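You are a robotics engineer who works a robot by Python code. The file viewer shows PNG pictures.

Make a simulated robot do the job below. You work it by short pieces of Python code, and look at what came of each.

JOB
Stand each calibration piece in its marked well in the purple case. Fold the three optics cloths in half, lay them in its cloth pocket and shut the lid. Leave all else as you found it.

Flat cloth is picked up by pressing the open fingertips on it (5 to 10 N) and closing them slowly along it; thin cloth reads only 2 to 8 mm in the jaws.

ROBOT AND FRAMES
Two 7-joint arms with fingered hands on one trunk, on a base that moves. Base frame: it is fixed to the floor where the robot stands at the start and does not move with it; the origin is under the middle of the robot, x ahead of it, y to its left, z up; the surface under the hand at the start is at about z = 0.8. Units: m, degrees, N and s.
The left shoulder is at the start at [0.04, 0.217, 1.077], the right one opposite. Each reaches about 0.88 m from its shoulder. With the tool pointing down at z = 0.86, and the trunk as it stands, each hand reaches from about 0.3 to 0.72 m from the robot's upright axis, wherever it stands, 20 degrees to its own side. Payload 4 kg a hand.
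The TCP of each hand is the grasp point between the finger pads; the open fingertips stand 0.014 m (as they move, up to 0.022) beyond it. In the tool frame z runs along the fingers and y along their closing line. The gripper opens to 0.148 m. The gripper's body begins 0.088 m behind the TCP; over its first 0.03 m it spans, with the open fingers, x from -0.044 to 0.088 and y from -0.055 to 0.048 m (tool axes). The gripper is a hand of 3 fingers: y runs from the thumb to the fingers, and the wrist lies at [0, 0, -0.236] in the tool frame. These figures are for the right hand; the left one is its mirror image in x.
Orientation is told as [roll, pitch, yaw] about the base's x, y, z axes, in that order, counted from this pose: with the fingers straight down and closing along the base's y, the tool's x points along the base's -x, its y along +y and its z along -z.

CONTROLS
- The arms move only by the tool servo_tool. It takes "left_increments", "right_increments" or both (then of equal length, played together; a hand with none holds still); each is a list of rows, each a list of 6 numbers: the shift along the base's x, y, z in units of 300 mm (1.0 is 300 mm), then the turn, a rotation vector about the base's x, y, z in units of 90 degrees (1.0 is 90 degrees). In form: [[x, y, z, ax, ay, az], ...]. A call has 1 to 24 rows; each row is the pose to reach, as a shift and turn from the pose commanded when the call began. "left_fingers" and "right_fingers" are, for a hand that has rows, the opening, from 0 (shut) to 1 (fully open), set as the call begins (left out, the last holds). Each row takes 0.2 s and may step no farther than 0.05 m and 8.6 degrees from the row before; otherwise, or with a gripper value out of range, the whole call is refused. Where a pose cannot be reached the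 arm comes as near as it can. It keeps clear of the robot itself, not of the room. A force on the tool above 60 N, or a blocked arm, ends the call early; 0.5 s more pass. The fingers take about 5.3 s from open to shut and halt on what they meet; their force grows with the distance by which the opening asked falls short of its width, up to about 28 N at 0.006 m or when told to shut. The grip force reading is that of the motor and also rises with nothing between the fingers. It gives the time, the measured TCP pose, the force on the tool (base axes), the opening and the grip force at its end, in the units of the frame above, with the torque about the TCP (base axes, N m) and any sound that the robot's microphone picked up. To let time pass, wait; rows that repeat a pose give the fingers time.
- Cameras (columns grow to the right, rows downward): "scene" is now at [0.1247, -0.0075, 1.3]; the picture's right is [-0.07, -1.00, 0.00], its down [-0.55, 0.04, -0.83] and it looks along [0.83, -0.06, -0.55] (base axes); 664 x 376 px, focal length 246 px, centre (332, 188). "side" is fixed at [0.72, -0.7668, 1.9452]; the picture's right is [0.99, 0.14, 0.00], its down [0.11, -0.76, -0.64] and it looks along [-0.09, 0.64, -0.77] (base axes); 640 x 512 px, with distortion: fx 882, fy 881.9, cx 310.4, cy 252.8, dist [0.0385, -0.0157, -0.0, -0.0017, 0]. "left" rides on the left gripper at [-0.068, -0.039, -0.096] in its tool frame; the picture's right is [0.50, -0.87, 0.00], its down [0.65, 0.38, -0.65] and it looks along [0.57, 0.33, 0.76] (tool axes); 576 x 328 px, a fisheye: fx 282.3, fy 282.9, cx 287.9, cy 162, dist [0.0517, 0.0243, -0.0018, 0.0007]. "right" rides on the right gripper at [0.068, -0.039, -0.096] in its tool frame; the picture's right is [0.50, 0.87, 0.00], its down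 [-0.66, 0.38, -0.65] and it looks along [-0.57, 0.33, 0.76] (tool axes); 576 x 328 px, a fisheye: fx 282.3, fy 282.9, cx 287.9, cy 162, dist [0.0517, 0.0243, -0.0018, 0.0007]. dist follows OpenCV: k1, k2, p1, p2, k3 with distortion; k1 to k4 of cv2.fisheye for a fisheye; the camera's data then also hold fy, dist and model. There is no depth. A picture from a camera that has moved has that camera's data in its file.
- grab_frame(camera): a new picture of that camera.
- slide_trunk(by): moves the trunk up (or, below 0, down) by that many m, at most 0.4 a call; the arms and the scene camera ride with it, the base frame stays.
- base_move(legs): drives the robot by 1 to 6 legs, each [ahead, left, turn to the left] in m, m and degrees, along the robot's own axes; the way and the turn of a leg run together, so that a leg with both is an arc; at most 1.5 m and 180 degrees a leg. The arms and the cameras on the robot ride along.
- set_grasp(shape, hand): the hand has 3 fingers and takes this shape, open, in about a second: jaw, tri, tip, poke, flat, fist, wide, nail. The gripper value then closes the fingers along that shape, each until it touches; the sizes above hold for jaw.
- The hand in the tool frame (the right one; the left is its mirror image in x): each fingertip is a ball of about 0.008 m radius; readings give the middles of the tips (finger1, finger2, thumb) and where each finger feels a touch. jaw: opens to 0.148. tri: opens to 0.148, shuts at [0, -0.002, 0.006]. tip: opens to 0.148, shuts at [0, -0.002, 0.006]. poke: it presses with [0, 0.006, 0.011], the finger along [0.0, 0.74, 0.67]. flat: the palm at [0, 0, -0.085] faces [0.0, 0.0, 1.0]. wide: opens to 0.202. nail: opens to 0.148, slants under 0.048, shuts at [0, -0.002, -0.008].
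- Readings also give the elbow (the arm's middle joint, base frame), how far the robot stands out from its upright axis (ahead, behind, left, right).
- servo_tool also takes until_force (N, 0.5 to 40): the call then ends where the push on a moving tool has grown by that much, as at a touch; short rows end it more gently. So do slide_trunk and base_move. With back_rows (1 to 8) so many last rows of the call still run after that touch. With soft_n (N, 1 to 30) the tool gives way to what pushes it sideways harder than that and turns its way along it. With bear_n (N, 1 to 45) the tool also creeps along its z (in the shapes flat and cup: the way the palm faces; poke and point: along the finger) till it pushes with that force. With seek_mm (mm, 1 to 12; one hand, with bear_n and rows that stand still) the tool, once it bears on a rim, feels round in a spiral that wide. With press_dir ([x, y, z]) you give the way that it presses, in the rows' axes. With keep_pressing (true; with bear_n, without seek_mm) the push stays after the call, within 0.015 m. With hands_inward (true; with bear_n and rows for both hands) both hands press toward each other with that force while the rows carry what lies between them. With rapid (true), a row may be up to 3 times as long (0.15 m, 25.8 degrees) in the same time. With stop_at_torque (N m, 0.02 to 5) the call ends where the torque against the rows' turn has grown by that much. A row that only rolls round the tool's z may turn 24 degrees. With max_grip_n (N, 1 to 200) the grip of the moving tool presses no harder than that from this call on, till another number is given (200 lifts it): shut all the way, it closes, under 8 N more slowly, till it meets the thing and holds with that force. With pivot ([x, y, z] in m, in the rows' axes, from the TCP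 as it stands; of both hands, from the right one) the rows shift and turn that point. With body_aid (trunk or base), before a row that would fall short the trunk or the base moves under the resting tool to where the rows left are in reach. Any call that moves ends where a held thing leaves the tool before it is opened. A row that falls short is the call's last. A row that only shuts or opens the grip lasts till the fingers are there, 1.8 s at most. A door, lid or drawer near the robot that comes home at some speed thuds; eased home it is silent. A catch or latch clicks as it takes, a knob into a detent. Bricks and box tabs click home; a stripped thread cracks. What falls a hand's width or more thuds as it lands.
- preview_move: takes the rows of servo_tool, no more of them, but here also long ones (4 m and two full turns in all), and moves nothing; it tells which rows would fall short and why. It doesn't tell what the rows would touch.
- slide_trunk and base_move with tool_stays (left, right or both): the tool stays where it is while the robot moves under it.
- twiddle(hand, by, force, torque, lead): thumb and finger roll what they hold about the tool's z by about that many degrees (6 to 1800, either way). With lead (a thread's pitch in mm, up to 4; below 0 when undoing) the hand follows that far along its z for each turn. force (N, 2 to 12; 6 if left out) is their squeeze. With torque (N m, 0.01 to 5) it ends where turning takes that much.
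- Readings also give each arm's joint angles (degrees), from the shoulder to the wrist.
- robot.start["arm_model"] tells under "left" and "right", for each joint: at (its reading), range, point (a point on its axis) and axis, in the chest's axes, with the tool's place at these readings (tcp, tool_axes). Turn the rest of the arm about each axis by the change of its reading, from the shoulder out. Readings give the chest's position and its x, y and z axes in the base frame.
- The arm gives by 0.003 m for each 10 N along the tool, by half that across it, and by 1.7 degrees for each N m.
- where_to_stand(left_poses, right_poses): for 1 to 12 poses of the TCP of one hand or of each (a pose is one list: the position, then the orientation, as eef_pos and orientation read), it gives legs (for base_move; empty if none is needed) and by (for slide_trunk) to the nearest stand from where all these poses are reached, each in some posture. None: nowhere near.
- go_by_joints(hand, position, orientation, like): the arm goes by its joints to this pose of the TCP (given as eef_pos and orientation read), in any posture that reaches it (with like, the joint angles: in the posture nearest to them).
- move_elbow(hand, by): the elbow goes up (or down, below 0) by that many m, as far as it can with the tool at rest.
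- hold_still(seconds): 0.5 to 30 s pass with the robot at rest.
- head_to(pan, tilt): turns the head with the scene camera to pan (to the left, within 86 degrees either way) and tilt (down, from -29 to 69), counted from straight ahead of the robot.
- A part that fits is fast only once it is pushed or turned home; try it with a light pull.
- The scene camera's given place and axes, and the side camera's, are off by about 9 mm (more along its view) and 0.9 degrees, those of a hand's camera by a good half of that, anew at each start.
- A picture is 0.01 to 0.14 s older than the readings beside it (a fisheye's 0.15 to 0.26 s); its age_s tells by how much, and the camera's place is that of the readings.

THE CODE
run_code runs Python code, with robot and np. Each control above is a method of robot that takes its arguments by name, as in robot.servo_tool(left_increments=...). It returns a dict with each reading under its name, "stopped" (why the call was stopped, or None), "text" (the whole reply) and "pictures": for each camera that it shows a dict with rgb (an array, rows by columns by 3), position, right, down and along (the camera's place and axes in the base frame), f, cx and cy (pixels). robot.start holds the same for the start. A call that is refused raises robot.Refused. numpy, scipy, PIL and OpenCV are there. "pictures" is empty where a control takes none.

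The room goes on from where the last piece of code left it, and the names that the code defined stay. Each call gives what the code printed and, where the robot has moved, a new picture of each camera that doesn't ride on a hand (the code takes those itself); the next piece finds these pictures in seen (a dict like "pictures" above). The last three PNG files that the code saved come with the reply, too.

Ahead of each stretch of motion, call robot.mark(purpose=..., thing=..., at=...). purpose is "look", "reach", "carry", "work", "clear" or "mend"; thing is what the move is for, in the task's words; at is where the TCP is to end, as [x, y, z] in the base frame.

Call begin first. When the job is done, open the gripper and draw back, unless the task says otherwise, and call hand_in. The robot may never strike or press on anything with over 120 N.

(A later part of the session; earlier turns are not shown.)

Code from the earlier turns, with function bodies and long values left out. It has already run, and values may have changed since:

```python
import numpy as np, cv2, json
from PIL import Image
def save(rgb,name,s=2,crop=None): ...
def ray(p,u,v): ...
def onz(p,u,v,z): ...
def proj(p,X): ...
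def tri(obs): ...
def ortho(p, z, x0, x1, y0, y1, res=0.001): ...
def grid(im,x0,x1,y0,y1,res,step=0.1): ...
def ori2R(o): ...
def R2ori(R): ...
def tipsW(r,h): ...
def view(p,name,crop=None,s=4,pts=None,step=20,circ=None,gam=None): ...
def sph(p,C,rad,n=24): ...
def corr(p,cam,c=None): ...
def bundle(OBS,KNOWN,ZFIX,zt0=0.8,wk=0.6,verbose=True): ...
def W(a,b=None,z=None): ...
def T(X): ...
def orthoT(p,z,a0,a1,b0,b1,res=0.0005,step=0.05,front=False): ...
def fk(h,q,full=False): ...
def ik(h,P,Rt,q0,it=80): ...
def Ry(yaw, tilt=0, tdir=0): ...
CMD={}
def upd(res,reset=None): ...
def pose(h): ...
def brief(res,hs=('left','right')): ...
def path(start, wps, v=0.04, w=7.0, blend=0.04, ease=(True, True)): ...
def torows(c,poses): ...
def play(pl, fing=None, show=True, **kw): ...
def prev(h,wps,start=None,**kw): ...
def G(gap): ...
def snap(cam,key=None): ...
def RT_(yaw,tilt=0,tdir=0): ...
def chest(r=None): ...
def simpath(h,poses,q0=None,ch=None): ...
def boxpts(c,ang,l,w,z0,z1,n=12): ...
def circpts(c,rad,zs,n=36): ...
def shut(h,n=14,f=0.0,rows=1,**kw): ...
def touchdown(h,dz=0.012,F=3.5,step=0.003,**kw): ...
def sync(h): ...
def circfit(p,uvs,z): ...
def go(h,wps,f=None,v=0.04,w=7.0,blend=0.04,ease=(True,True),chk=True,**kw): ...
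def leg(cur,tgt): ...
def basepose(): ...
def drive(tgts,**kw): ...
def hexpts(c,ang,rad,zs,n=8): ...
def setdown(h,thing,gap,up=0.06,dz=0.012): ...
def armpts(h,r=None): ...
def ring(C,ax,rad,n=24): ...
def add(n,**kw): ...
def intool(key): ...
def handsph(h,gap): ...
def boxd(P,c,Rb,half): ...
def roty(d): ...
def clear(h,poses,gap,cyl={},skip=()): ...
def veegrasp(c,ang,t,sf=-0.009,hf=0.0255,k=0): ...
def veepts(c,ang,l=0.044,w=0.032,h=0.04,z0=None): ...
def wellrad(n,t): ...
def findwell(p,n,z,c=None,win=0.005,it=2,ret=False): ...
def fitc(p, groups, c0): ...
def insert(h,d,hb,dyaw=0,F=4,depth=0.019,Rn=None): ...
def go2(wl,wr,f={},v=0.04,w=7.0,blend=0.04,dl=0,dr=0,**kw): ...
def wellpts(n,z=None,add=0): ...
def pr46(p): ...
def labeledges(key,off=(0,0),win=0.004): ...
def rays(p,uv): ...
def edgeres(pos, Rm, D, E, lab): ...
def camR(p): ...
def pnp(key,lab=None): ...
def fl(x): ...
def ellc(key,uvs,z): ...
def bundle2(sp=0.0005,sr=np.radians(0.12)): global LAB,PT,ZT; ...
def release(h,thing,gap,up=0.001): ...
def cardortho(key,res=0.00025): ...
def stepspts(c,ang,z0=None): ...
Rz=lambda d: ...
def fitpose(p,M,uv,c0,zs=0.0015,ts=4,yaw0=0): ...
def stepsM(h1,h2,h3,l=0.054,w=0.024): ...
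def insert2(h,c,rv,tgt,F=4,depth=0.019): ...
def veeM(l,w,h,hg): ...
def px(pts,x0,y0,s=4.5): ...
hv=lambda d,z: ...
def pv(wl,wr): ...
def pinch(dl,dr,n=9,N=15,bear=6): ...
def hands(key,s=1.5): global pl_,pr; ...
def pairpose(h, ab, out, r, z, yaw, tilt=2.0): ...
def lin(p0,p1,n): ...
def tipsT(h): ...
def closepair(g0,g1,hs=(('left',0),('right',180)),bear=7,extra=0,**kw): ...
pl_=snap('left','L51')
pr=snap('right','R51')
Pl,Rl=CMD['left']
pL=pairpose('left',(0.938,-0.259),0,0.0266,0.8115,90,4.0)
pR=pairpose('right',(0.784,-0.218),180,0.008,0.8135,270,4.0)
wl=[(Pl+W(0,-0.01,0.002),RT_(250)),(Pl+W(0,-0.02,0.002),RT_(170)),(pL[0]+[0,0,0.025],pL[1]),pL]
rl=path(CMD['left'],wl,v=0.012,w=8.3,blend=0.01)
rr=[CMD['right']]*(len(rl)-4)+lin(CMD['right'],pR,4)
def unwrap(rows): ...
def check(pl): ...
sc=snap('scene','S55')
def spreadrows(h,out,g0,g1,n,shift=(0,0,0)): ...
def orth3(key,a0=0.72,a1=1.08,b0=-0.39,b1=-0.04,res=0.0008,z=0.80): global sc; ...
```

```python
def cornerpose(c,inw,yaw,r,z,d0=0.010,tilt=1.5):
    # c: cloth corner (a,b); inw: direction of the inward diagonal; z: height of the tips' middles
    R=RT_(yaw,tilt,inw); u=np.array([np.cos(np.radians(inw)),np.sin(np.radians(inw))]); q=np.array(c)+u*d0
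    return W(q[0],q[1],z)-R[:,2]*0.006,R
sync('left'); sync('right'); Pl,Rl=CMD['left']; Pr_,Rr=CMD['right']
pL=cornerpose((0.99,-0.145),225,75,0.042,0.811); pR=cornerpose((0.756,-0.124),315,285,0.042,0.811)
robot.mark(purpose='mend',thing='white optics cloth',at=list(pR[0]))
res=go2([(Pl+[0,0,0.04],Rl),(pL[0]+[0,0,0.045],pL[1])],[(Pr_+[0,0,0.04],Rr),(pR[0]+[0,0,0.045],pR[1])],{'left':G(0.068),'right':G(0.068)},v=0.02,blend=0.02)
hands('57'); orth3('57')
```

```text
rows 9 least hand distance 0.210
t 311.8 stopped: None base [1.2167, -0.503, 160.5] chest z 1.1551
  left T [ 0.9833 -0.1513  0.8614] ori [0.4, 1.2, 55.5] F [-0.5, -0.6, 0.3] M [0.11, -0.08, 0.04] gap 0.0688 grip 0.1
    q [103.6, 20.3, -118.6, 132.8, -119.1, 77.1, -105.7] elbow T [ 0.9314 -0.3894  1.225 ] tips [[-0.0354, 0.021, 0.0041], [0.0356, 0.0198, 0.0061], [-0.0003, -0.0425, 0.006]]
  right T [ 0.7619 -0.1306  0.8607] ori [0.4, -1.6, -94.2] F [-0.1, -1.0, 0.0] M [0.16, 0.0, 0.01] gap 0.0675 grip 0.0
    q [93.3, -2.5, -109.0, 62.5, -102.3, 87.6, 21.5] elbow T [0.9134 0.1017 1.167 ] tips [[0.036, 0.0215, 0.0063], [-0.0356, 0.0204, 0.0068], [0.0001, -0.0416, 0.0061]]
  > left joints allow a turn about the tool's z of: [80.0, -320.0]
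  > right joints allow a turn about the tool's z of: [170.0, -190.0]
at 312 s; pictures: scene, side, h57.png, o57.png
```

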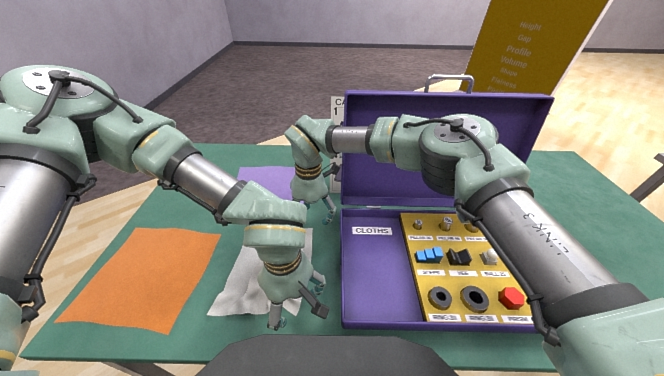

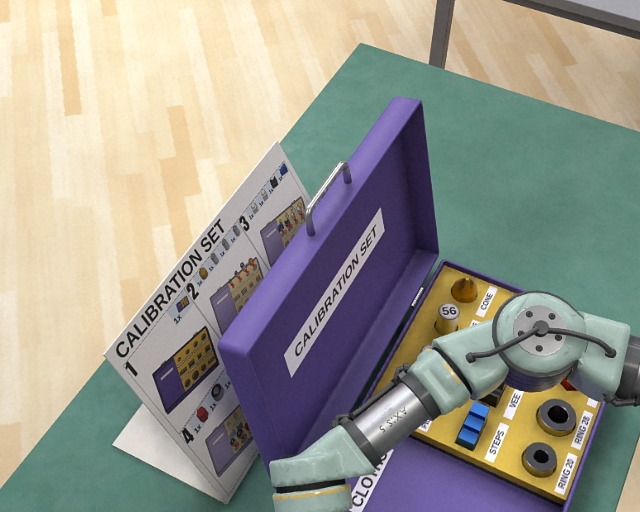

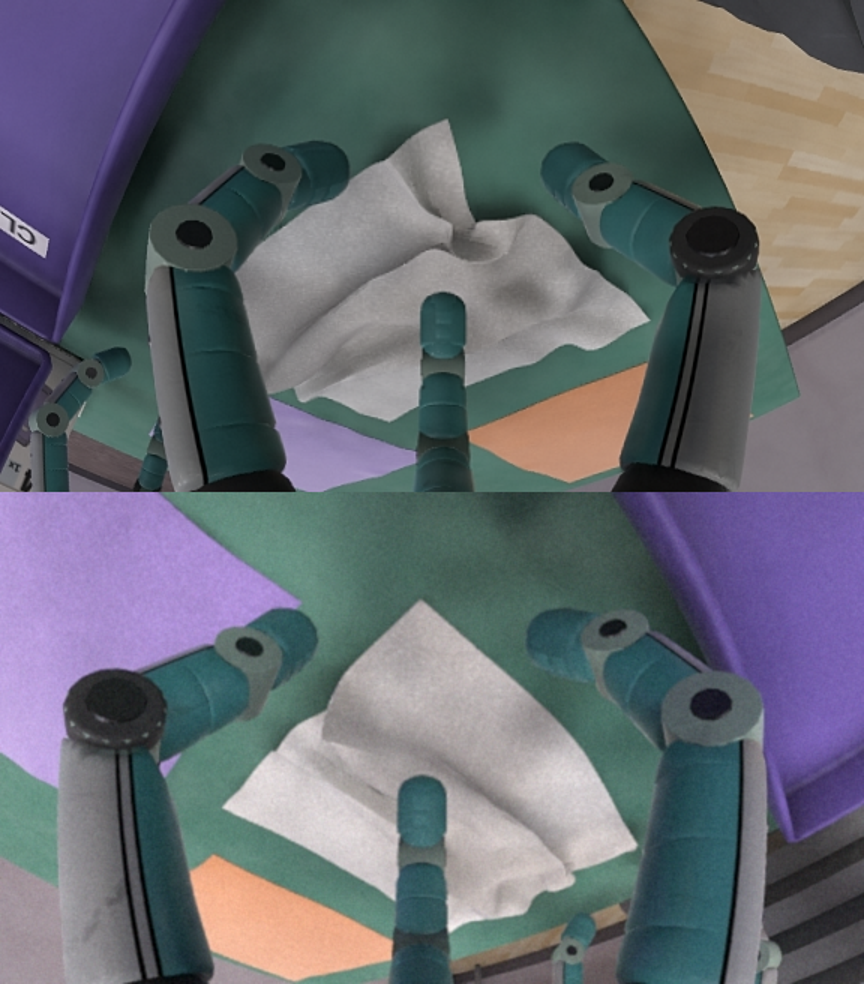

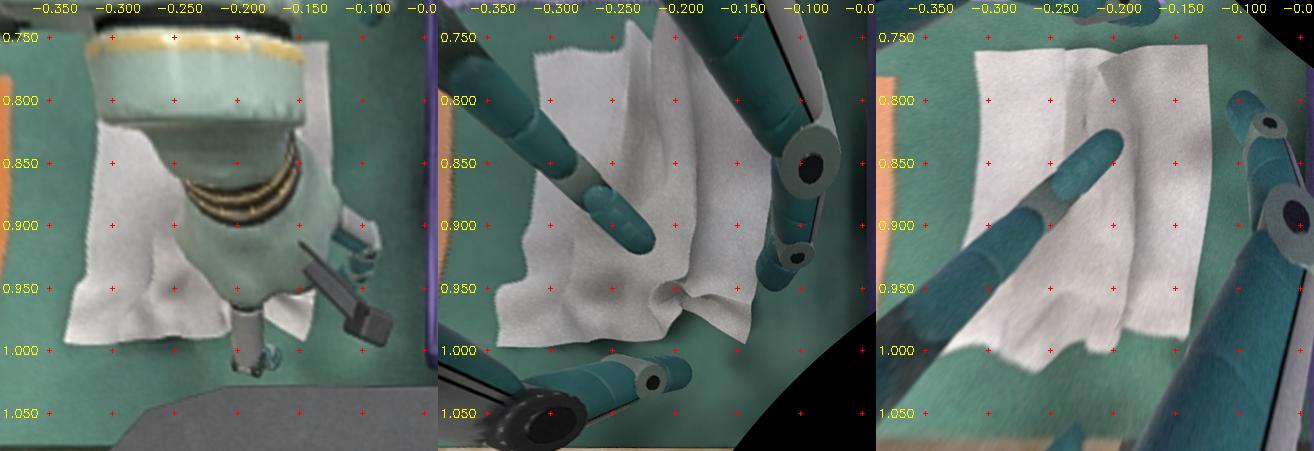

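```python
pL=cornerpose((0.993,-0.144),212,62,0.042,0.811,d0=0.010); pR=cornerpose((0.756,-0.1245),315,285,0.042,0.811,d0=0.010)
robot.mark(purpose='reach',thing='white optics cloth',at=list(pR[0]))
res=go2([pL],[pR],{},v=0.014)
robot.mark(purpose='work',thing='white optics cloth',at=list(pR[0]+W(0.024,-0.024,-0.003)))
res=play({'left':[CMD['left']]*5,'right':[CMD['right']]*5},bear_n=6)
print(tipsT('left')); print(tipsT('right'))
hands('58')
```

```text
rows 5 least hand distance 0.222
t 313.2 stopped: None base [1.2167, -0.503, 160.5] chest z 1.1551
  left T [ 0.9841 -0.1498  0.8171] ori [1.1, 1.3, 42.4] F [-0.3, -0.4, 0.0] M [0.08, -0.06, 0.03] gap 0.0688 grip 0.1
    q [99.6, 17.8, -124.4, 131.2, -126.5, 72.9, -113.1] elbow T [ 0.9243 -0.375   1.199 ] tips [[-0.0354, 0.021, 0.0041], [0.0356, 0.0198, 0.0061], [-0.0003, -0.0425, 0.006]]
  right T [ 0.7626 -0.132   0.8168] ori [0.9, -1.2, -94.3] F [-0.2, -0.7, 0.3] M [0.12, -0.02, 0.01] gap 0.0675 grip 0.0
    q [88.8, -4.1, -110.5, 59.0, -103.5, 84.9, 21.5] elbow T [0.9158 0.092  1.138 ] tips [[0.036, 0.0215, 0.0063], [-0.0356, 0.0204, 0.0068], [0.0001, -0.0416, 0.0061]]
  > left joints allow a turn about the tool's z of: [80.0, -330.0]
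  > right joints allow a turn about the tool's z of: [170.0, -190.0]
t 314.5 stopped: None base [1.2167, -0.503, 160.5] chest z 1.1552
  left T [ 0.9845 -0.1495  0.8149] ori [1.0, 1.1, 42.4] F [-0.7, -0.5, 8.1] M [0.11, -0.2, 0.05] gap 0.0675 grip 0.1
    q [99.2, 18.0, -124.6, 130.8, -126.5, 72.5, -113.4] elbow T [ 0.9236 -0.3763  1.196 ] tips [[-0.036, 0.0204, 0.0058], [0.0356, 0.0198, 0.0061], [-0.0003, -0.0425, 0.006]]
  right T [ 0.7629 -0.132   0.8149] ori [0.8, -0.9, -94.3] F [1.3, -0.4, 7.4] M [0.24, 0.04, -0.01] gap 0.0678 grip 0.0
    q [88.5, -4.4, -110.8, 58.4, -103.7, 84.8, 21.4] elbow T [0.9156 0.0898 1.136 ] tips [[0.036, 0.0215, 0.0063], [-0.0356, 0.0204, 0.0068], [0.0001, -0.0416, 0.0061]]
  > left_mean force: [-0.28, -0.59, 4.96]
  > left_touch: [[-0.039, 0.017, 0.0147], -, [-0.0041, -0.0451, 0.0151]]
  > right_mean force: [0.64, -0.53, 4.93]
  > right_touch: [[0.0379, 0.0176, 0.0156], -, [0.0053, -0.0445, 0.0149]]
  > left joints allow a turn about the tool's z of: [80.0, -330.0]
  > right joints allow a turn about the tool's z of: [170.0, -190.0]
[[ 0.9833 -0.1081  0.8088]
 [ 0.9501 -0.1716  0.8098]
 [ 1.0219 -0.1693  0.8082]]
[[ 0.7743 -0.0917  0.8083]
 [ 0.7921 -0.1611  0.8089]
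 [ 0.7229 -0.1429  0.8082]]
at 314 s; pictures: scene, side, h58.png
```

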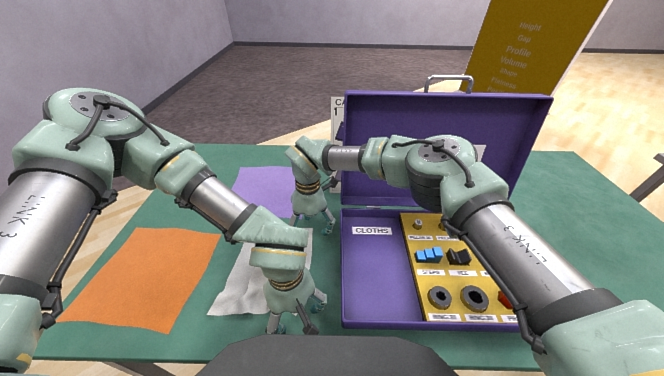

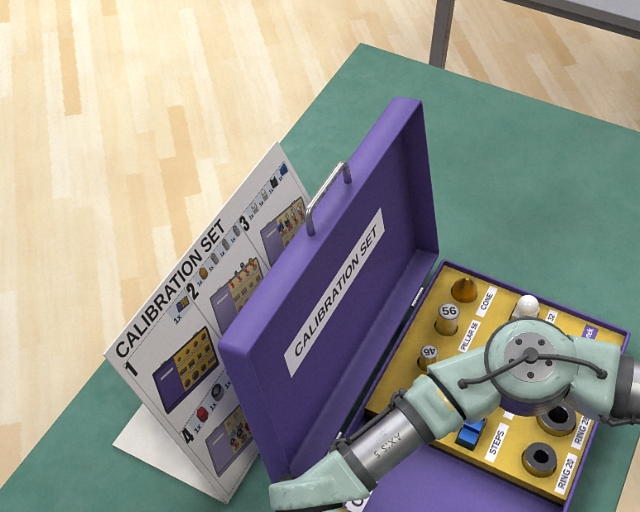

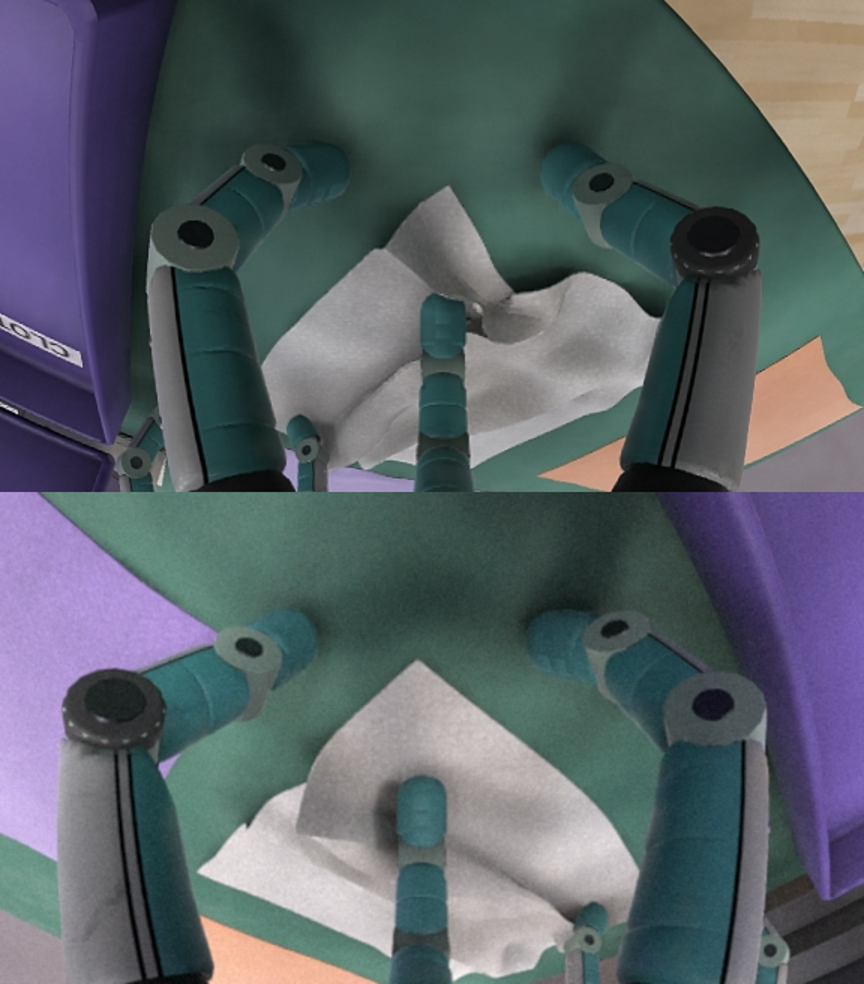

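```python
def closecorner(dirs,g0=0.068,k=0.85,bear=6,extra=2):
    n=g0/0.0056; rows={}
    for h,inw in dirs.items():
        P,R=CMD[h]; u=W(np.cos(np.radians(inw)),np.sin(np.radians(inw)),0)
        rows[h]=[(P+u*k*g0/2*min(1,(i+1)/n),R) for i in range(int(np.ceil(n))+extra)]
    return play(rows,{h:0.0 for h in dirs},bear_n=bear)
sync('left'); sync('right')
res=closecorner({'left':212,'right':315})
print(tipsT('left')); print(tipsT('right'))
hands('59')
```

```text
t 318.2 stopped: None base [1.2167, -0.503, 160.5] chest z 1.1551
  left T [ 0.9595 -0.1634  0.816 ] ori [1.2, 1.2, 42.3] F [1.1, 1.4, 6.0] M [0.14, 0.0, 0.0] gap 0.0013 grip 28.1
    q [100.6, 20.7, -125.7, 127.7, -123.6, 70.5, -119.5] elbow T [ 0.9296 -0.3933  1.203 ] tips [[-0.0059, 0.002, 0.0072], [0.0079, 0.0039, 0.006], [-0.0008, -0.0103, 0.0051]]
  right T [ 0.7834 -0.1522  0.8142] ori [0.8, -1.2, -94.3] F [-0.9, -1.4, 1.9] M [0.09, 0.0, -0.01] gap 0.0019 grip 0.1
    q [88.6, -5.5, -110.4, 62.2, -104.6, 84.2, 26.6] elbow T [0.9166 0.0838 1.137 ] tips [[0.0105, 0.0044, -0.0026], [0.0019, 0.0108, 0.0053], [-0.0003, 0.0024, 0.0038]]
  > left_mean force: [1.87, 2.42, 6.94]
  > right_mean force: [-1.63, -0.98, 4.06]
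  > left joints allow a turn about the tool's z of: [70.0, -330.0]
  > right joints allow a turn about the tool's z of: [150.0, -190.0]
[[ 0.9603 -0.1573  0.8087]
 [ 0.9521 -0.1686  0.8102]
 [ 0.9688 -0.1676  0.8107]]
[[ 0.7848 -0.1409  0.8166]
 [ 0.7934 -0.1477  0.809 ]
 [ 0.7858 -0.152   0.8104]]
at 318 s; pictures: scene, side, h59.png
```

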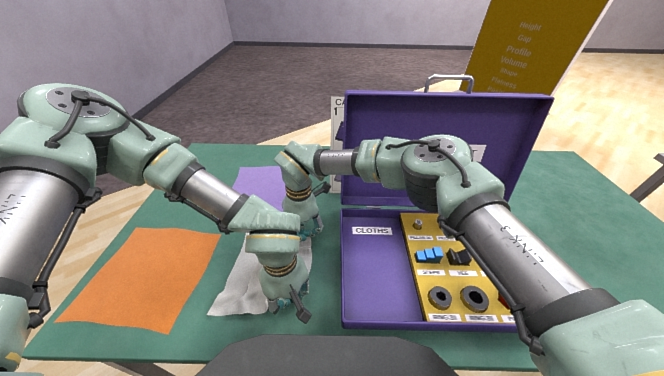

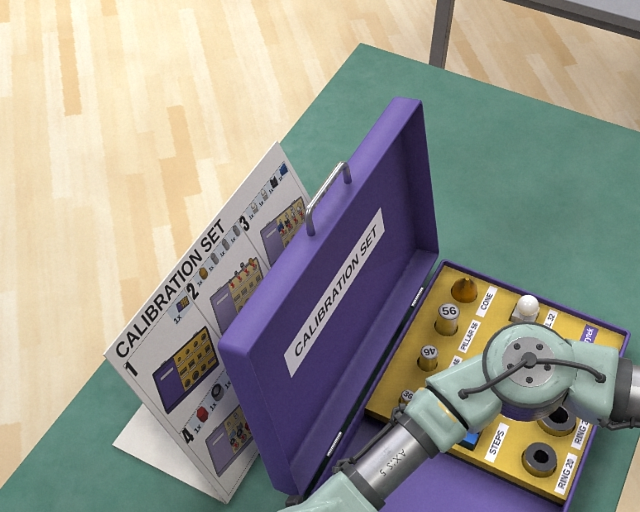

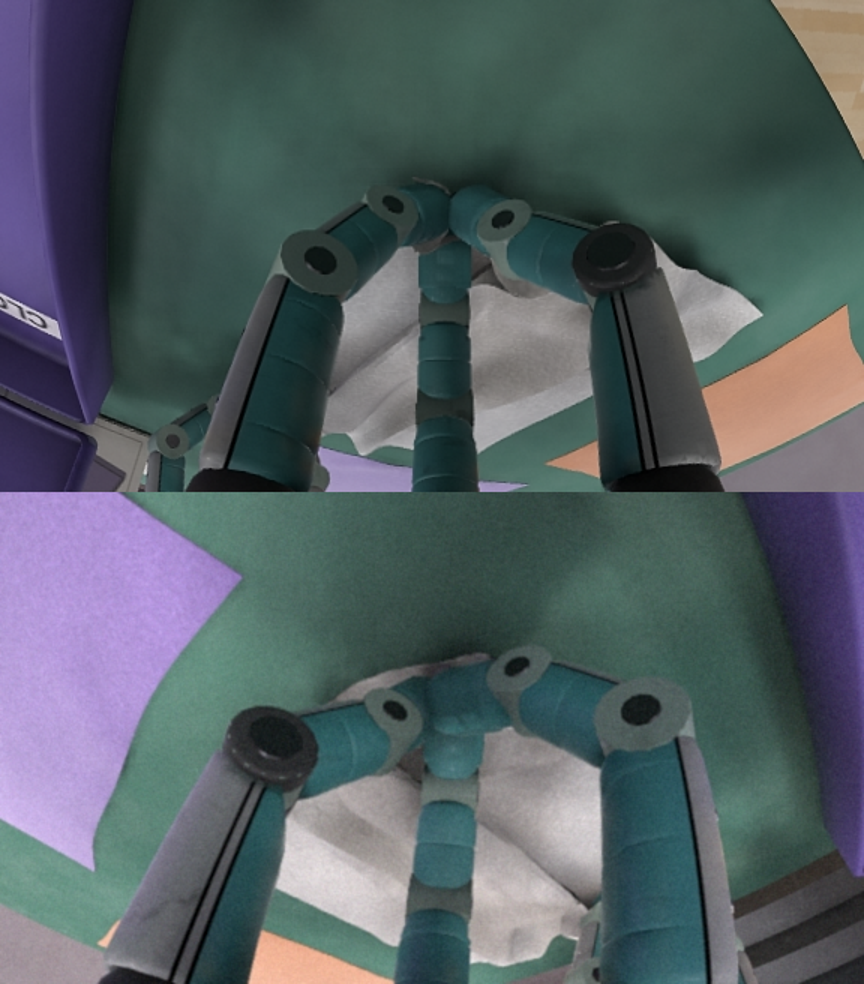

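```python
sync('left'); sync('right'); Pl,Rl=CMD['left']; Pr_,Rr=CMD['right']
robot.mark(purpose='carry',thing='white optics cloth',at=list(Pr_+[0,0,0.025]))
res=play({'left':lin(CMD['left'],(Pl+[0,0,0.025],Rl),4),'right':lin(CMD['right'],(Pr_+[0,0,0.025],Rr),4)})
hands('60')
view(pl_,'l60.png',(200,70,400,230),5,gam=0.8); view(pr,'r60.png',(180,70,380,230),5)
```

```text
t 319.2 stopped: stopped in row 4 (right hand): the held thing left the tool; the commanded pose is now the measured one base [1.2167, -0.503, 160.5] chest z 1.1551
  left T [ 0.9601 -0.1652  0.8339] ori [1.0, 1.4, 42.3] F [-0.4, -0.1, 0.0] M [0.02, -0.06, -0.01] gap 0.0013 grip 27.7
    q [103.0, 21.3, -124.6, 128.9, -121.0, 71.3, -120.5] elbow T [ 0.9328 -0.3964  1.218 ] tips [[-0.0059, 0.002, 0.0072], [0.008, 0.0024, 0.0045], [-0.0008, -0.0103, 0.0051]]
  right T [ 0.7839 -0.1522  0.8325] ori [0.8, -1.2, -94.3] F [0.2, -0.4, 0.1] M [0.07, 0.04, -0.01] gap 0.0 grip 0.0
    q [90.6, -5.0, -109.8, 63.6, -103.9, 85.5, 26.6] elbow T [0.9156 0.0866 1.15  ] tips [[0.0117, 0.0061, 0.0078], [-0.0017, 0.0067, 0.0079], [0.0004, -0.005, 0.0065]]
  > left joints allow a turn about the tool's z of: [60.0, -340.0]
  > right joints allow a turn about the tool's z of: [150.0, -190.0]
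  > stopped in row 4 (right hand): the held thing left the tool; the commanded pose is now the measured one
at 320 s; pictures: scene, side, h60.png, l60.png, r60.png
```

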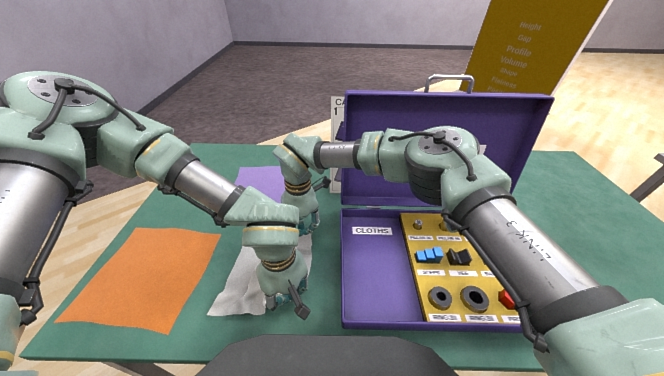

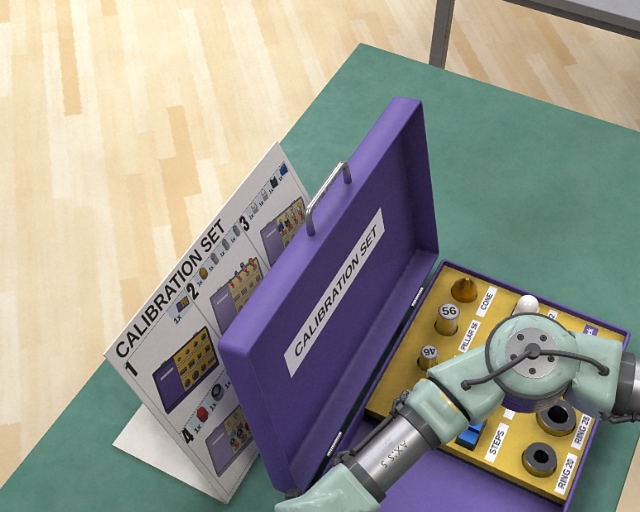

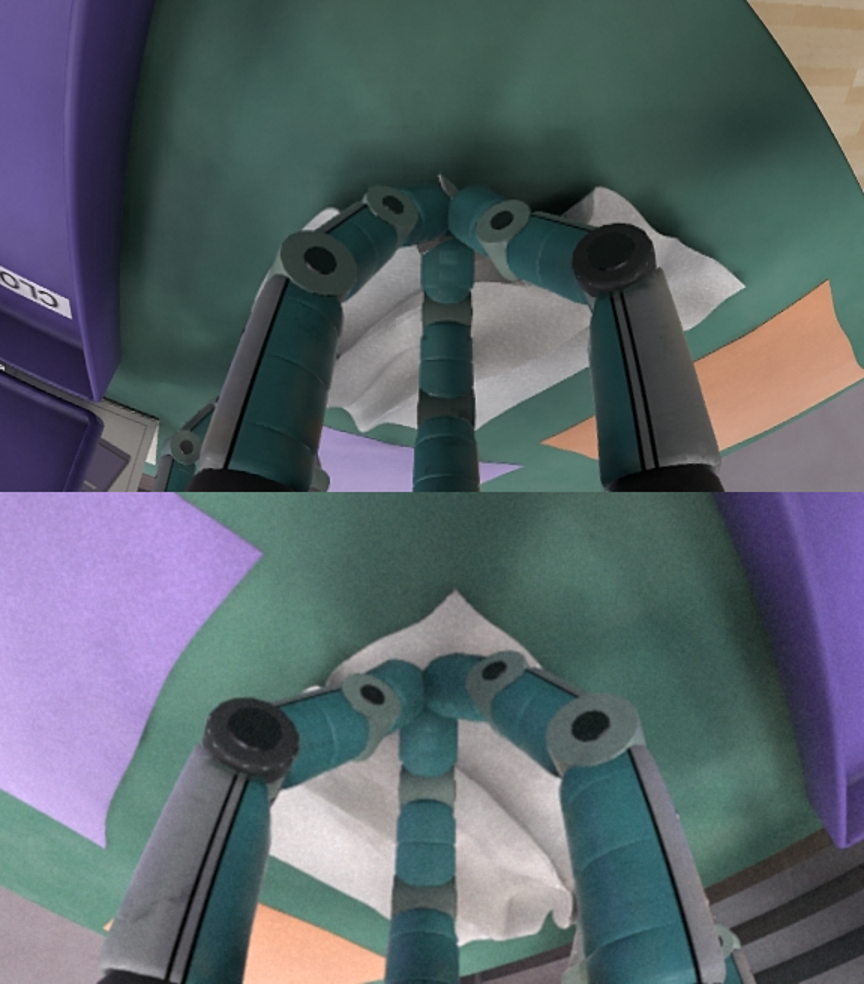

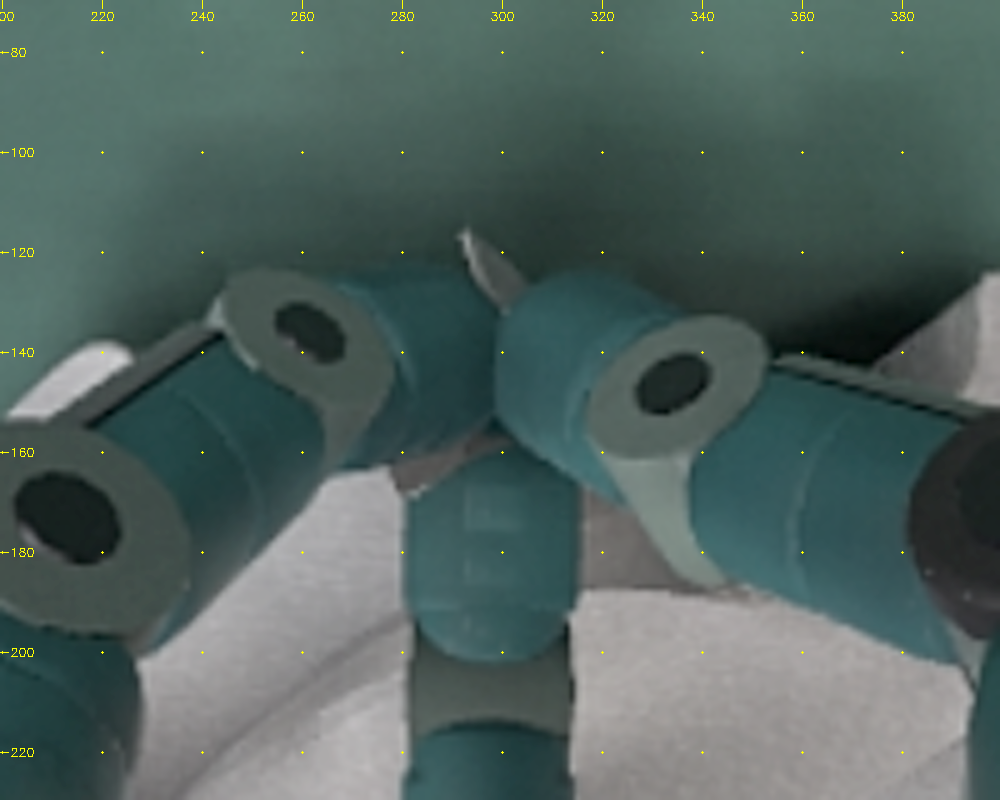

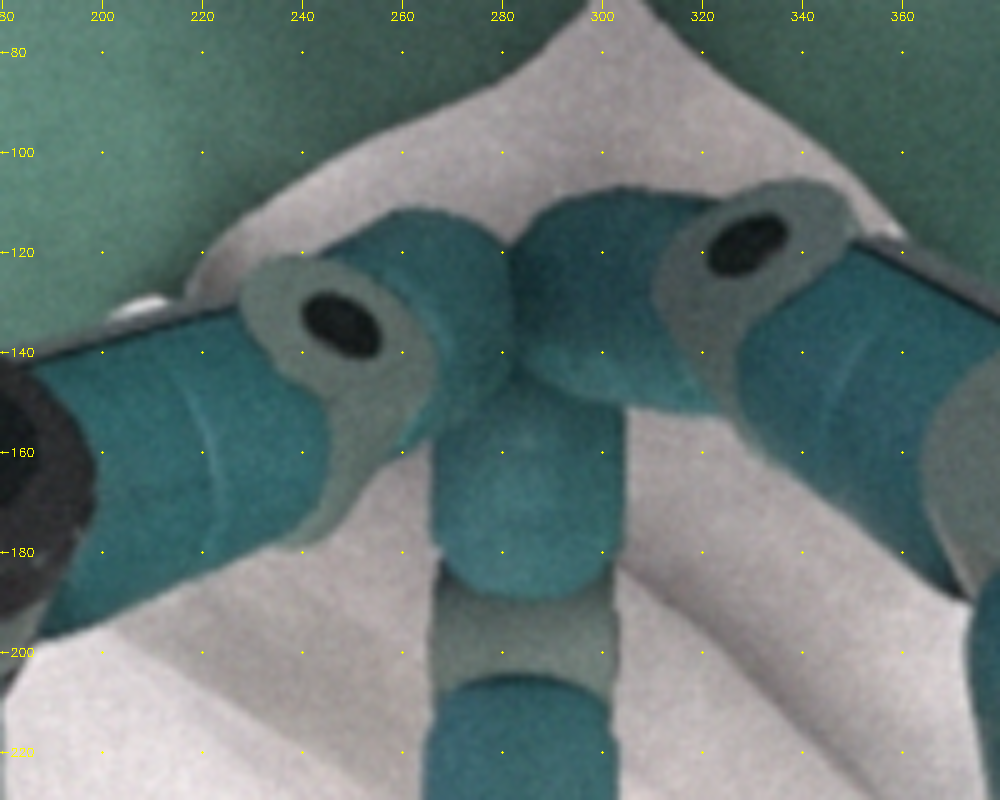

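```python
sync('right'); Pr_,Rr=CMD['right']
pR=pairpose('right',(0.787,-0.16),180,0.046,0.811,270,3.0)
robot.mark(purpose='mend',thing='white optics cloth',at=list(pR[0]))
res=play({'right':lin(CMD['right'],(pR[0]+[0,0,0.035],pR[1]),12)},{'right':G(0.076)})
hands('61'); orth3('61')
```

```text
t 323.2 stopped: None base [1.2167, -0.503, 160.5] chest z 1.1551
  right T [ 0.7645 -0.16    0.8533] ori [-2.8, -0.2, -109.7] F [0.0, -0.9, 0.1] M [0.16, 0.01, -0.01] gap 0.0758 grip 0.1
    q [92.6, -6.7, -109.3, 61.4, -106.1, 86.4, 41.8] elbow T [0.9174 0.0756 1.162 ] tips [[0.0403, 0.0231, 0.0065], [-0.0402, 0.0233, 0.0063], [0.0001, -0.0462, 0.0058]]
  > right joints allow a turn about the tool's z of: [150.0, -210.0]
at 323 s; pictures: scene, side, h61.png, o61.png
```

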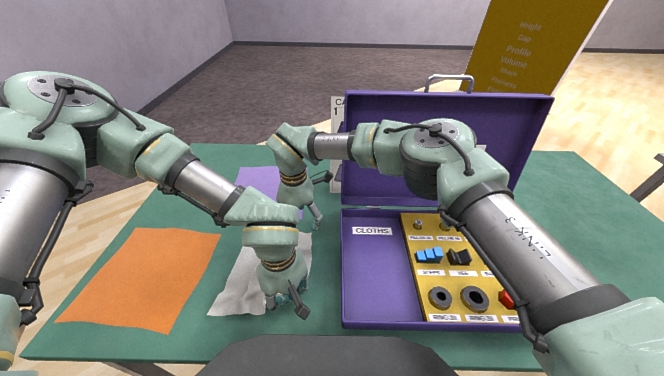

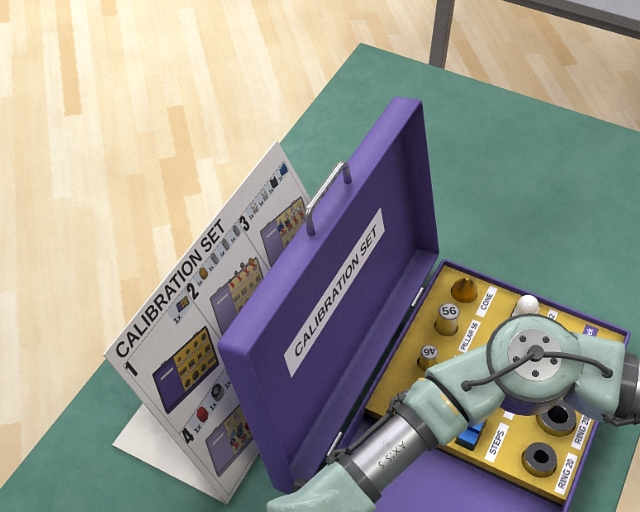

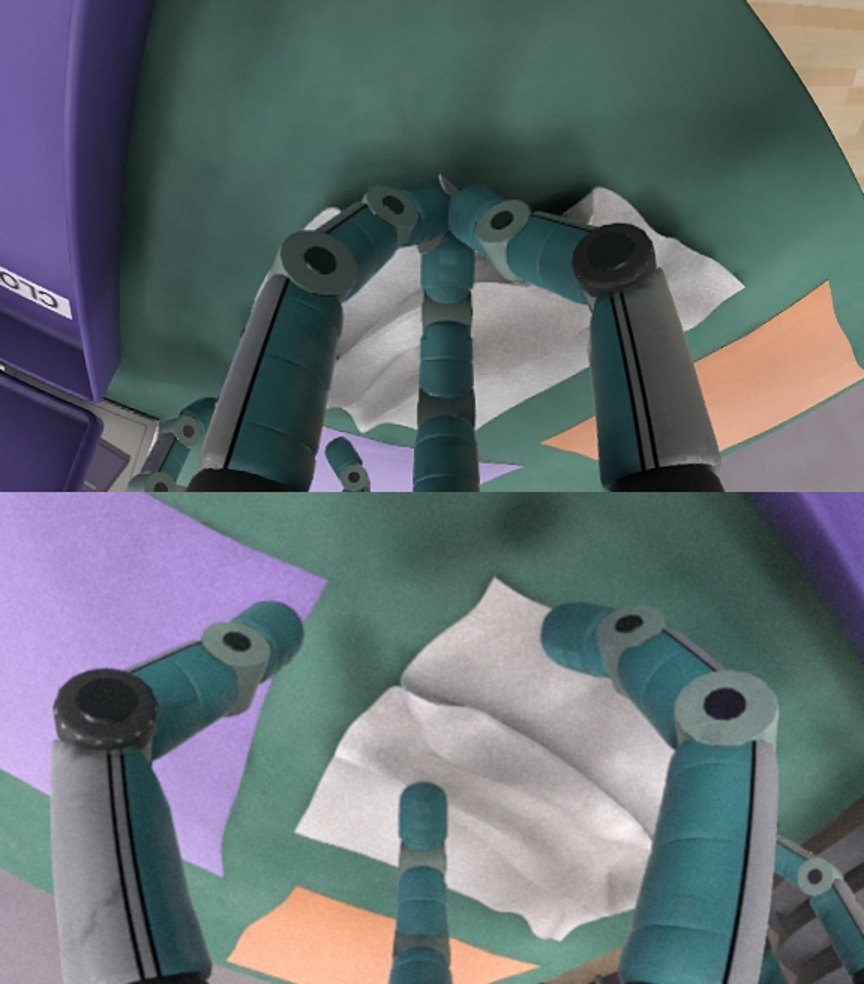

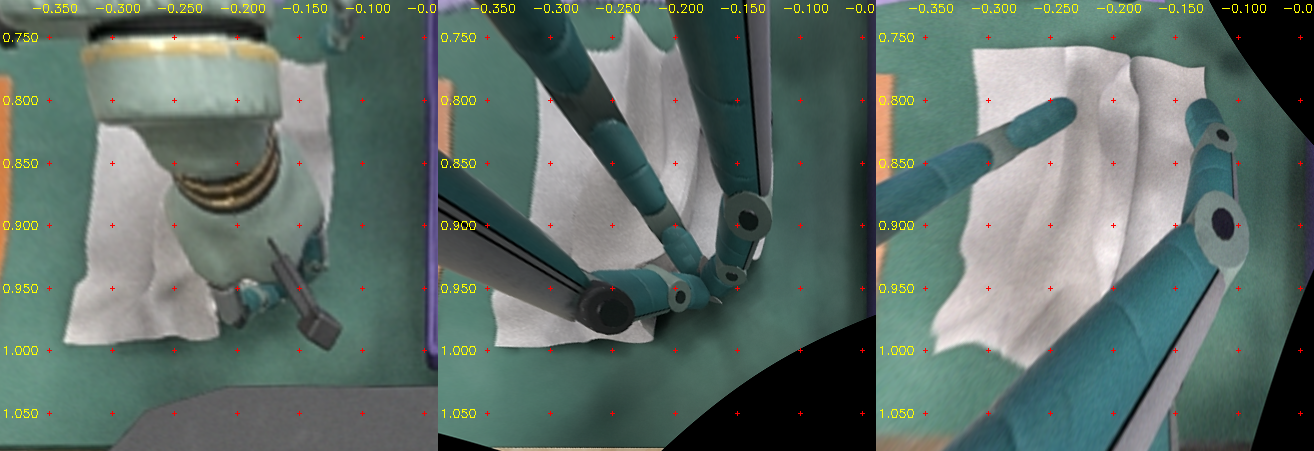

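```python
FD={'right':[np.array([np.sqrt(3)/2,.5,0]),np.array([-np.sqrt(3)/2,.5,0]),np.array([0,-1.,0])],'left':[np.array([-np.sqrt(3)/2,.5,0]),np.array([np.sqrt(3)/2,.5,0]),np.array([0,-1.,0])]}
def anchorpose(h,i,ab,z,R,gap):
    # finger i's tip middle stands at (ab,z)
    return W(ab[0],ab[1],z)-R@(FD[h][i]*(gap/2+0.008)+[0,0,0.006]),R
def closeanchor(anch,g0,bear=7,extra=2,k=1.0):
    n=g0/0.0056; rows={}
    for h,i in anch.items():
        P,R=CMD[h]; u=R@FD[h][i]
        rows[h]=[(P+u*k*g0/2*min(1,(j+1)/n),R) for j in range(int(np.ceil(n))+extra)]
    return play(rows,{h:0.0 for h in anch},bear_n=bear)
Rr=RT_(270,3.7,216); g=0.062
pR=anchorpose('right',1,(0.793,-0.180),0.8125,Rr,g)
print(T(pR[0]),[T(pR[0]+Rr@(f*(g/2+0.008)+[0,0,0.006])) for f in FD['right']])
robot.mark(purpose='mend',thing='white optics cloth',at=list(pR[0]))
res=go('right',[(pR[0]+[0,0,0.02],Rr),pR],f=G(g),v=0.012,blend=0.01)
res=play({'right':[CMD['right']]*5},bear_n=7); print(tipsT('right'))
hands('62')
```

```text
[ 0.7738 -0.146   0.8182] [array([ 0.7929, -0.1125,  0.8099]), array([ 0.793 , -0.18  ,  0.8125]), array([ 0.7345, -0.1462,  0.8143])]
t 324.7 stopped: None base [1.2167, -0.503, 160.5] chest z 1.1551
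  right T [ 0.7733 -0.1459  0.8178] ori [-3.1, -1.8, -109.4] F [0.3, -1.1, 0.8] M [0.18, 0.03, -0.01] gap 0.0611 grip 0.1
    q [89.2, -3.1, -109.8, 66.9, -108.7, 81.3, 46.6] elbow T [0.9144 0.0989 1.141 ] tips [[0.0325, 0.0194, 0.0064], [-0.0337, 0.0195, 0.006], [0.0003, -0.0391, 0.0065]]
  > right joints allow a turn about the tool's z of: [130.0, -220.0]
t 325.8 stopped: None base [1.2167, -0.503, 160.5] chest z 1.1552
  right T [ 0.7737 -0.1458  0.8164] ori [-3.0, -1.5, -109.4] F [0.4, -1.1, 6.7] M [0.31, -0.25, -0.01] gap 0.0614 grip 0.1
    q [89.0, -3.4, -109.9, 66.4, -108.6, 81.5, 46.2] elbow T [0.9142 0.0967 1.14  ] tips [[0.0325, 0.0198, 0.0049], [-0.0337, 0.0195, 0.006], [0.0003, -0.0391, 0.0065]]
  > left_mean force: [-0.48, -0.1, 0.01]
  > right_mean force: [0.22, -0.67, 5.02]
  > right_touch: [[0.0298, 0.0229, 0.0143], -, -]
  > right joints allow a turn about the tool's z of: [130.0, -220.0]
[[ 0.7932 -0.1134  0.8096]
 [ 0.793  -0.1796  0.8103]
 [ 0.7344 -0.1457  0.8119]]
at 326 s; pictures: scene, side, h62.png
```

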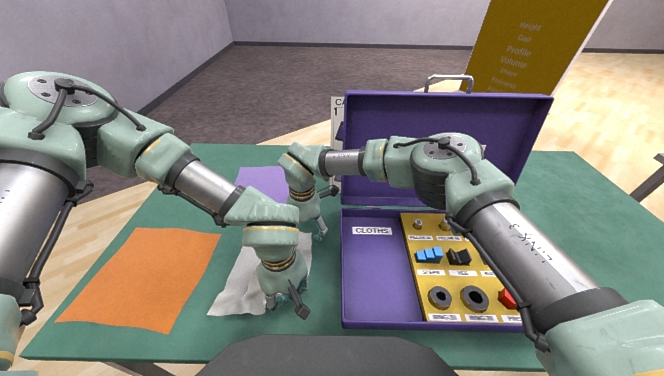

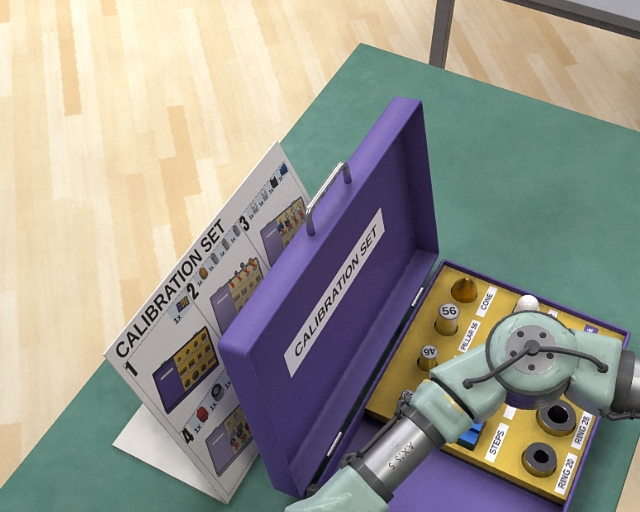

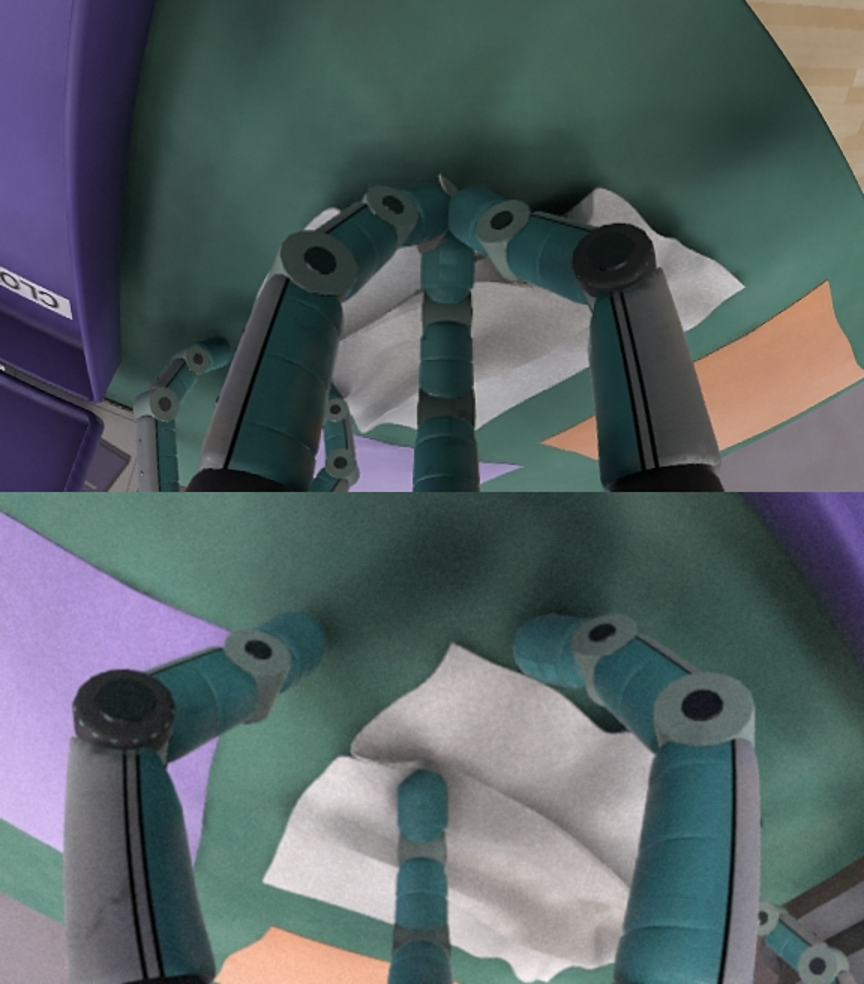

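```python
sync('right')
robot.mark(purpose='work',thing='white optics cloth',at=list(W(0.789,-0.173,0.816)))
res=closeanchor({'right':1},0.062,bear=6,extra=3); print(tipsT('right'))
hands('63'); view(pr,'r63.png',(180,70,380,230),5)
```

```text
t 329.0 stopped: None base [1.2167, -0.503, 160.5] chest z 1.1551
  right T [ 0.7879 -0.1734  0.8168] ori [-3.3, -1.9, -109.3] F [-1.9, 0.0, 4.1] M [0.06, -0.05, 0.0] gap 0.001 grip 27.4
    q [88.9, -6.3, -109.5, 66.4, -109.3, 81.5, 49.3] elbow T [0.9177 0.0778 1.139 ] tips [[0.0106, 0.0055, -0.0034], [-0.0042, 0.0084, 0.0072], [0.0003, -0.0004, 0.005]]
  > left_mean force: [-0.42, -0.3, -0.1]
  > right_mean force: [-1.37, 0.56, 5.4]
  > right joints allow a turn about the tool's z of: [130.0, -220.0]
[[ 0.7935 -0.1626  0.8195]
 [ 0.7958 -0.1778  0.8093]
 [ 0.7872 -0.1732  0.8118]]
at 329 s; pictures: scene, side, h63.png, r63.png
```

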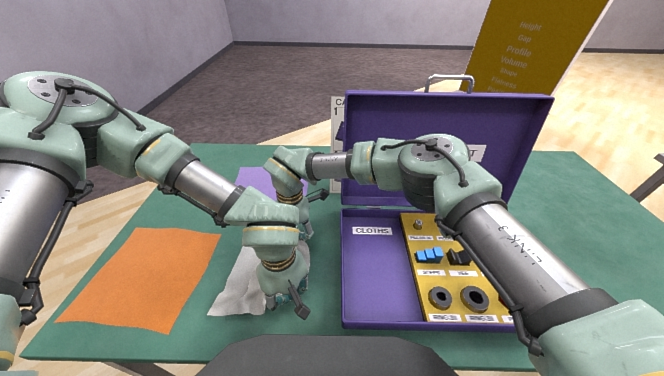

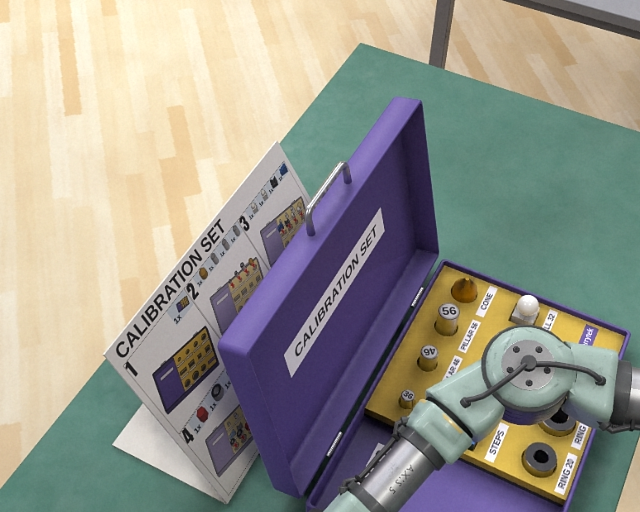

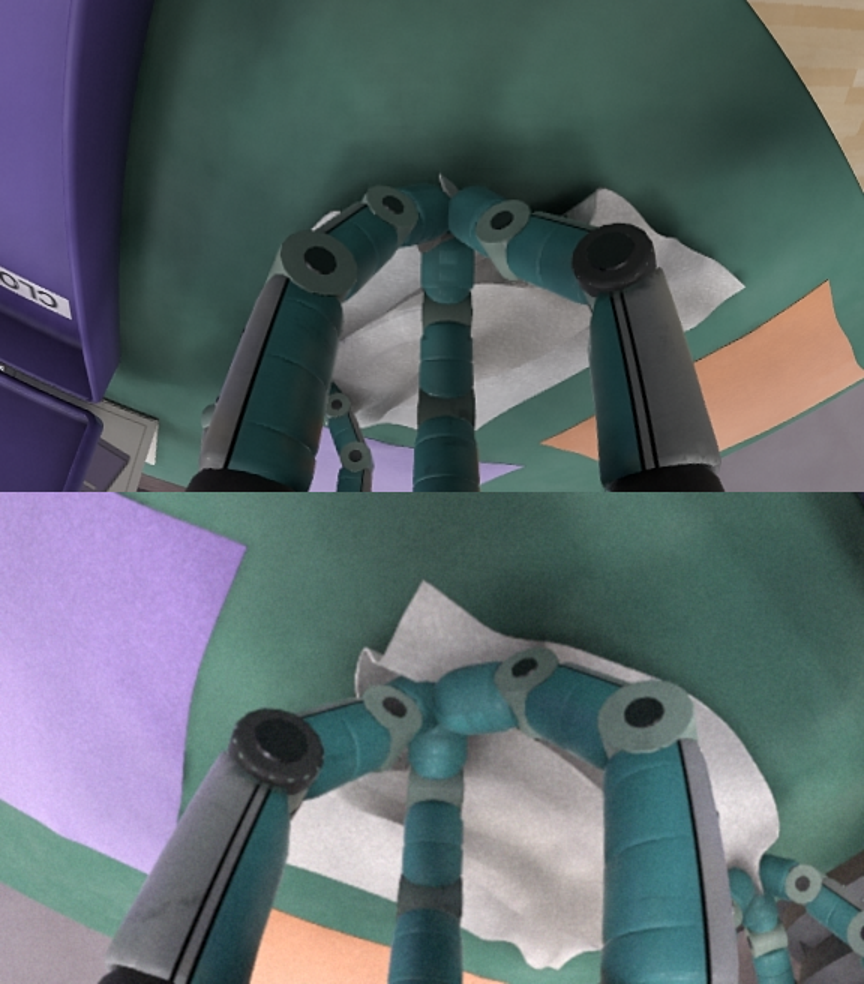

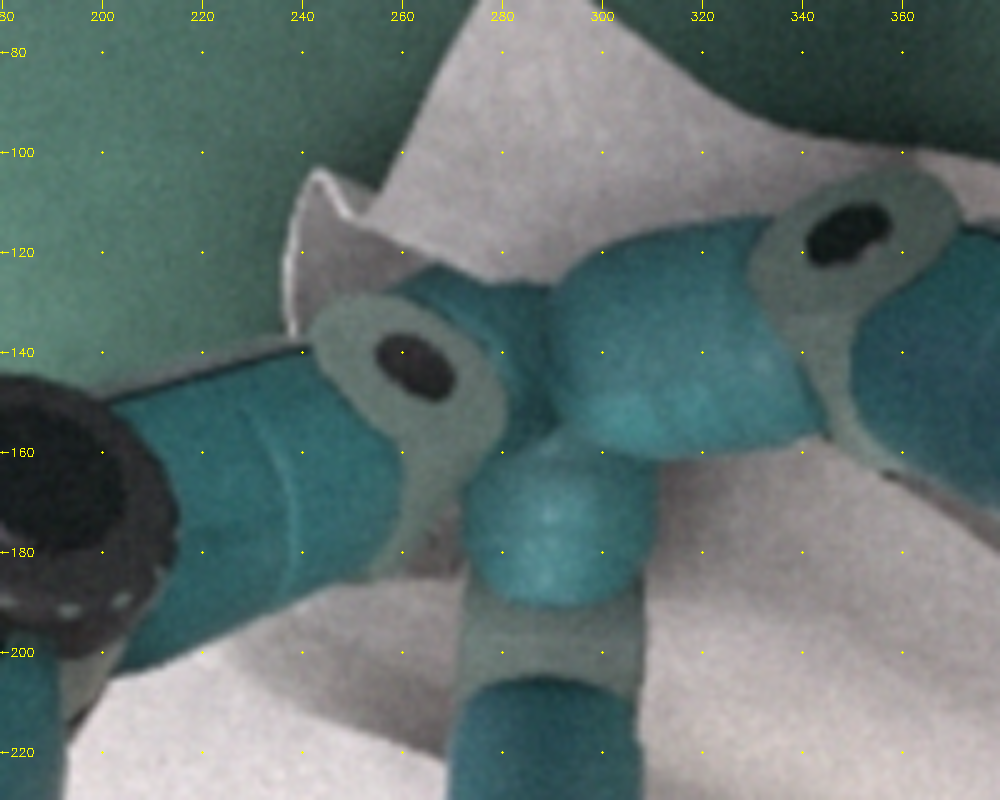

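```python
sync('right'); Pr_,Rr=CMD['right']
robot.mark(purpose='mend',thing='white optics cloth',at=list(Pr_+[0,0,0.025]))
res=play({'right':lin(CMD['right'],(Pr_+[0,0,0.025],Rr),4)})
hands('64'); view(pr,'r64.png',(150,30,430,250),3.5); orth3('64')
```

```text
t 330.3 stopped: None base [1.2167, -0.503, 160.5] chest z 1.1551
  right T [ 0.7889 -0.1733  0.839 ] ori [-3.1, -1.9, -109.3] F [0.1, -0.9, -0.2] M [0.15, 0.03, 0.01] gap 0.0003 grip 27.7
    q [91.3, -5.9, -108.7, 67.9, -108.3, 83.3, 49.0] elbow T [0.9167 0.0806 1.154 ] tips [[0.0107, 0.0079, -0.0025], [-0.0027, 0.008, 0.0068], [0.0003, -0.0004, 0.005]]
  > right joints allow a turn about the tool's z of: [130.0, -220.0]
at 330 s; pictures: scene, side, h64.png, r64.png, o64.png
```

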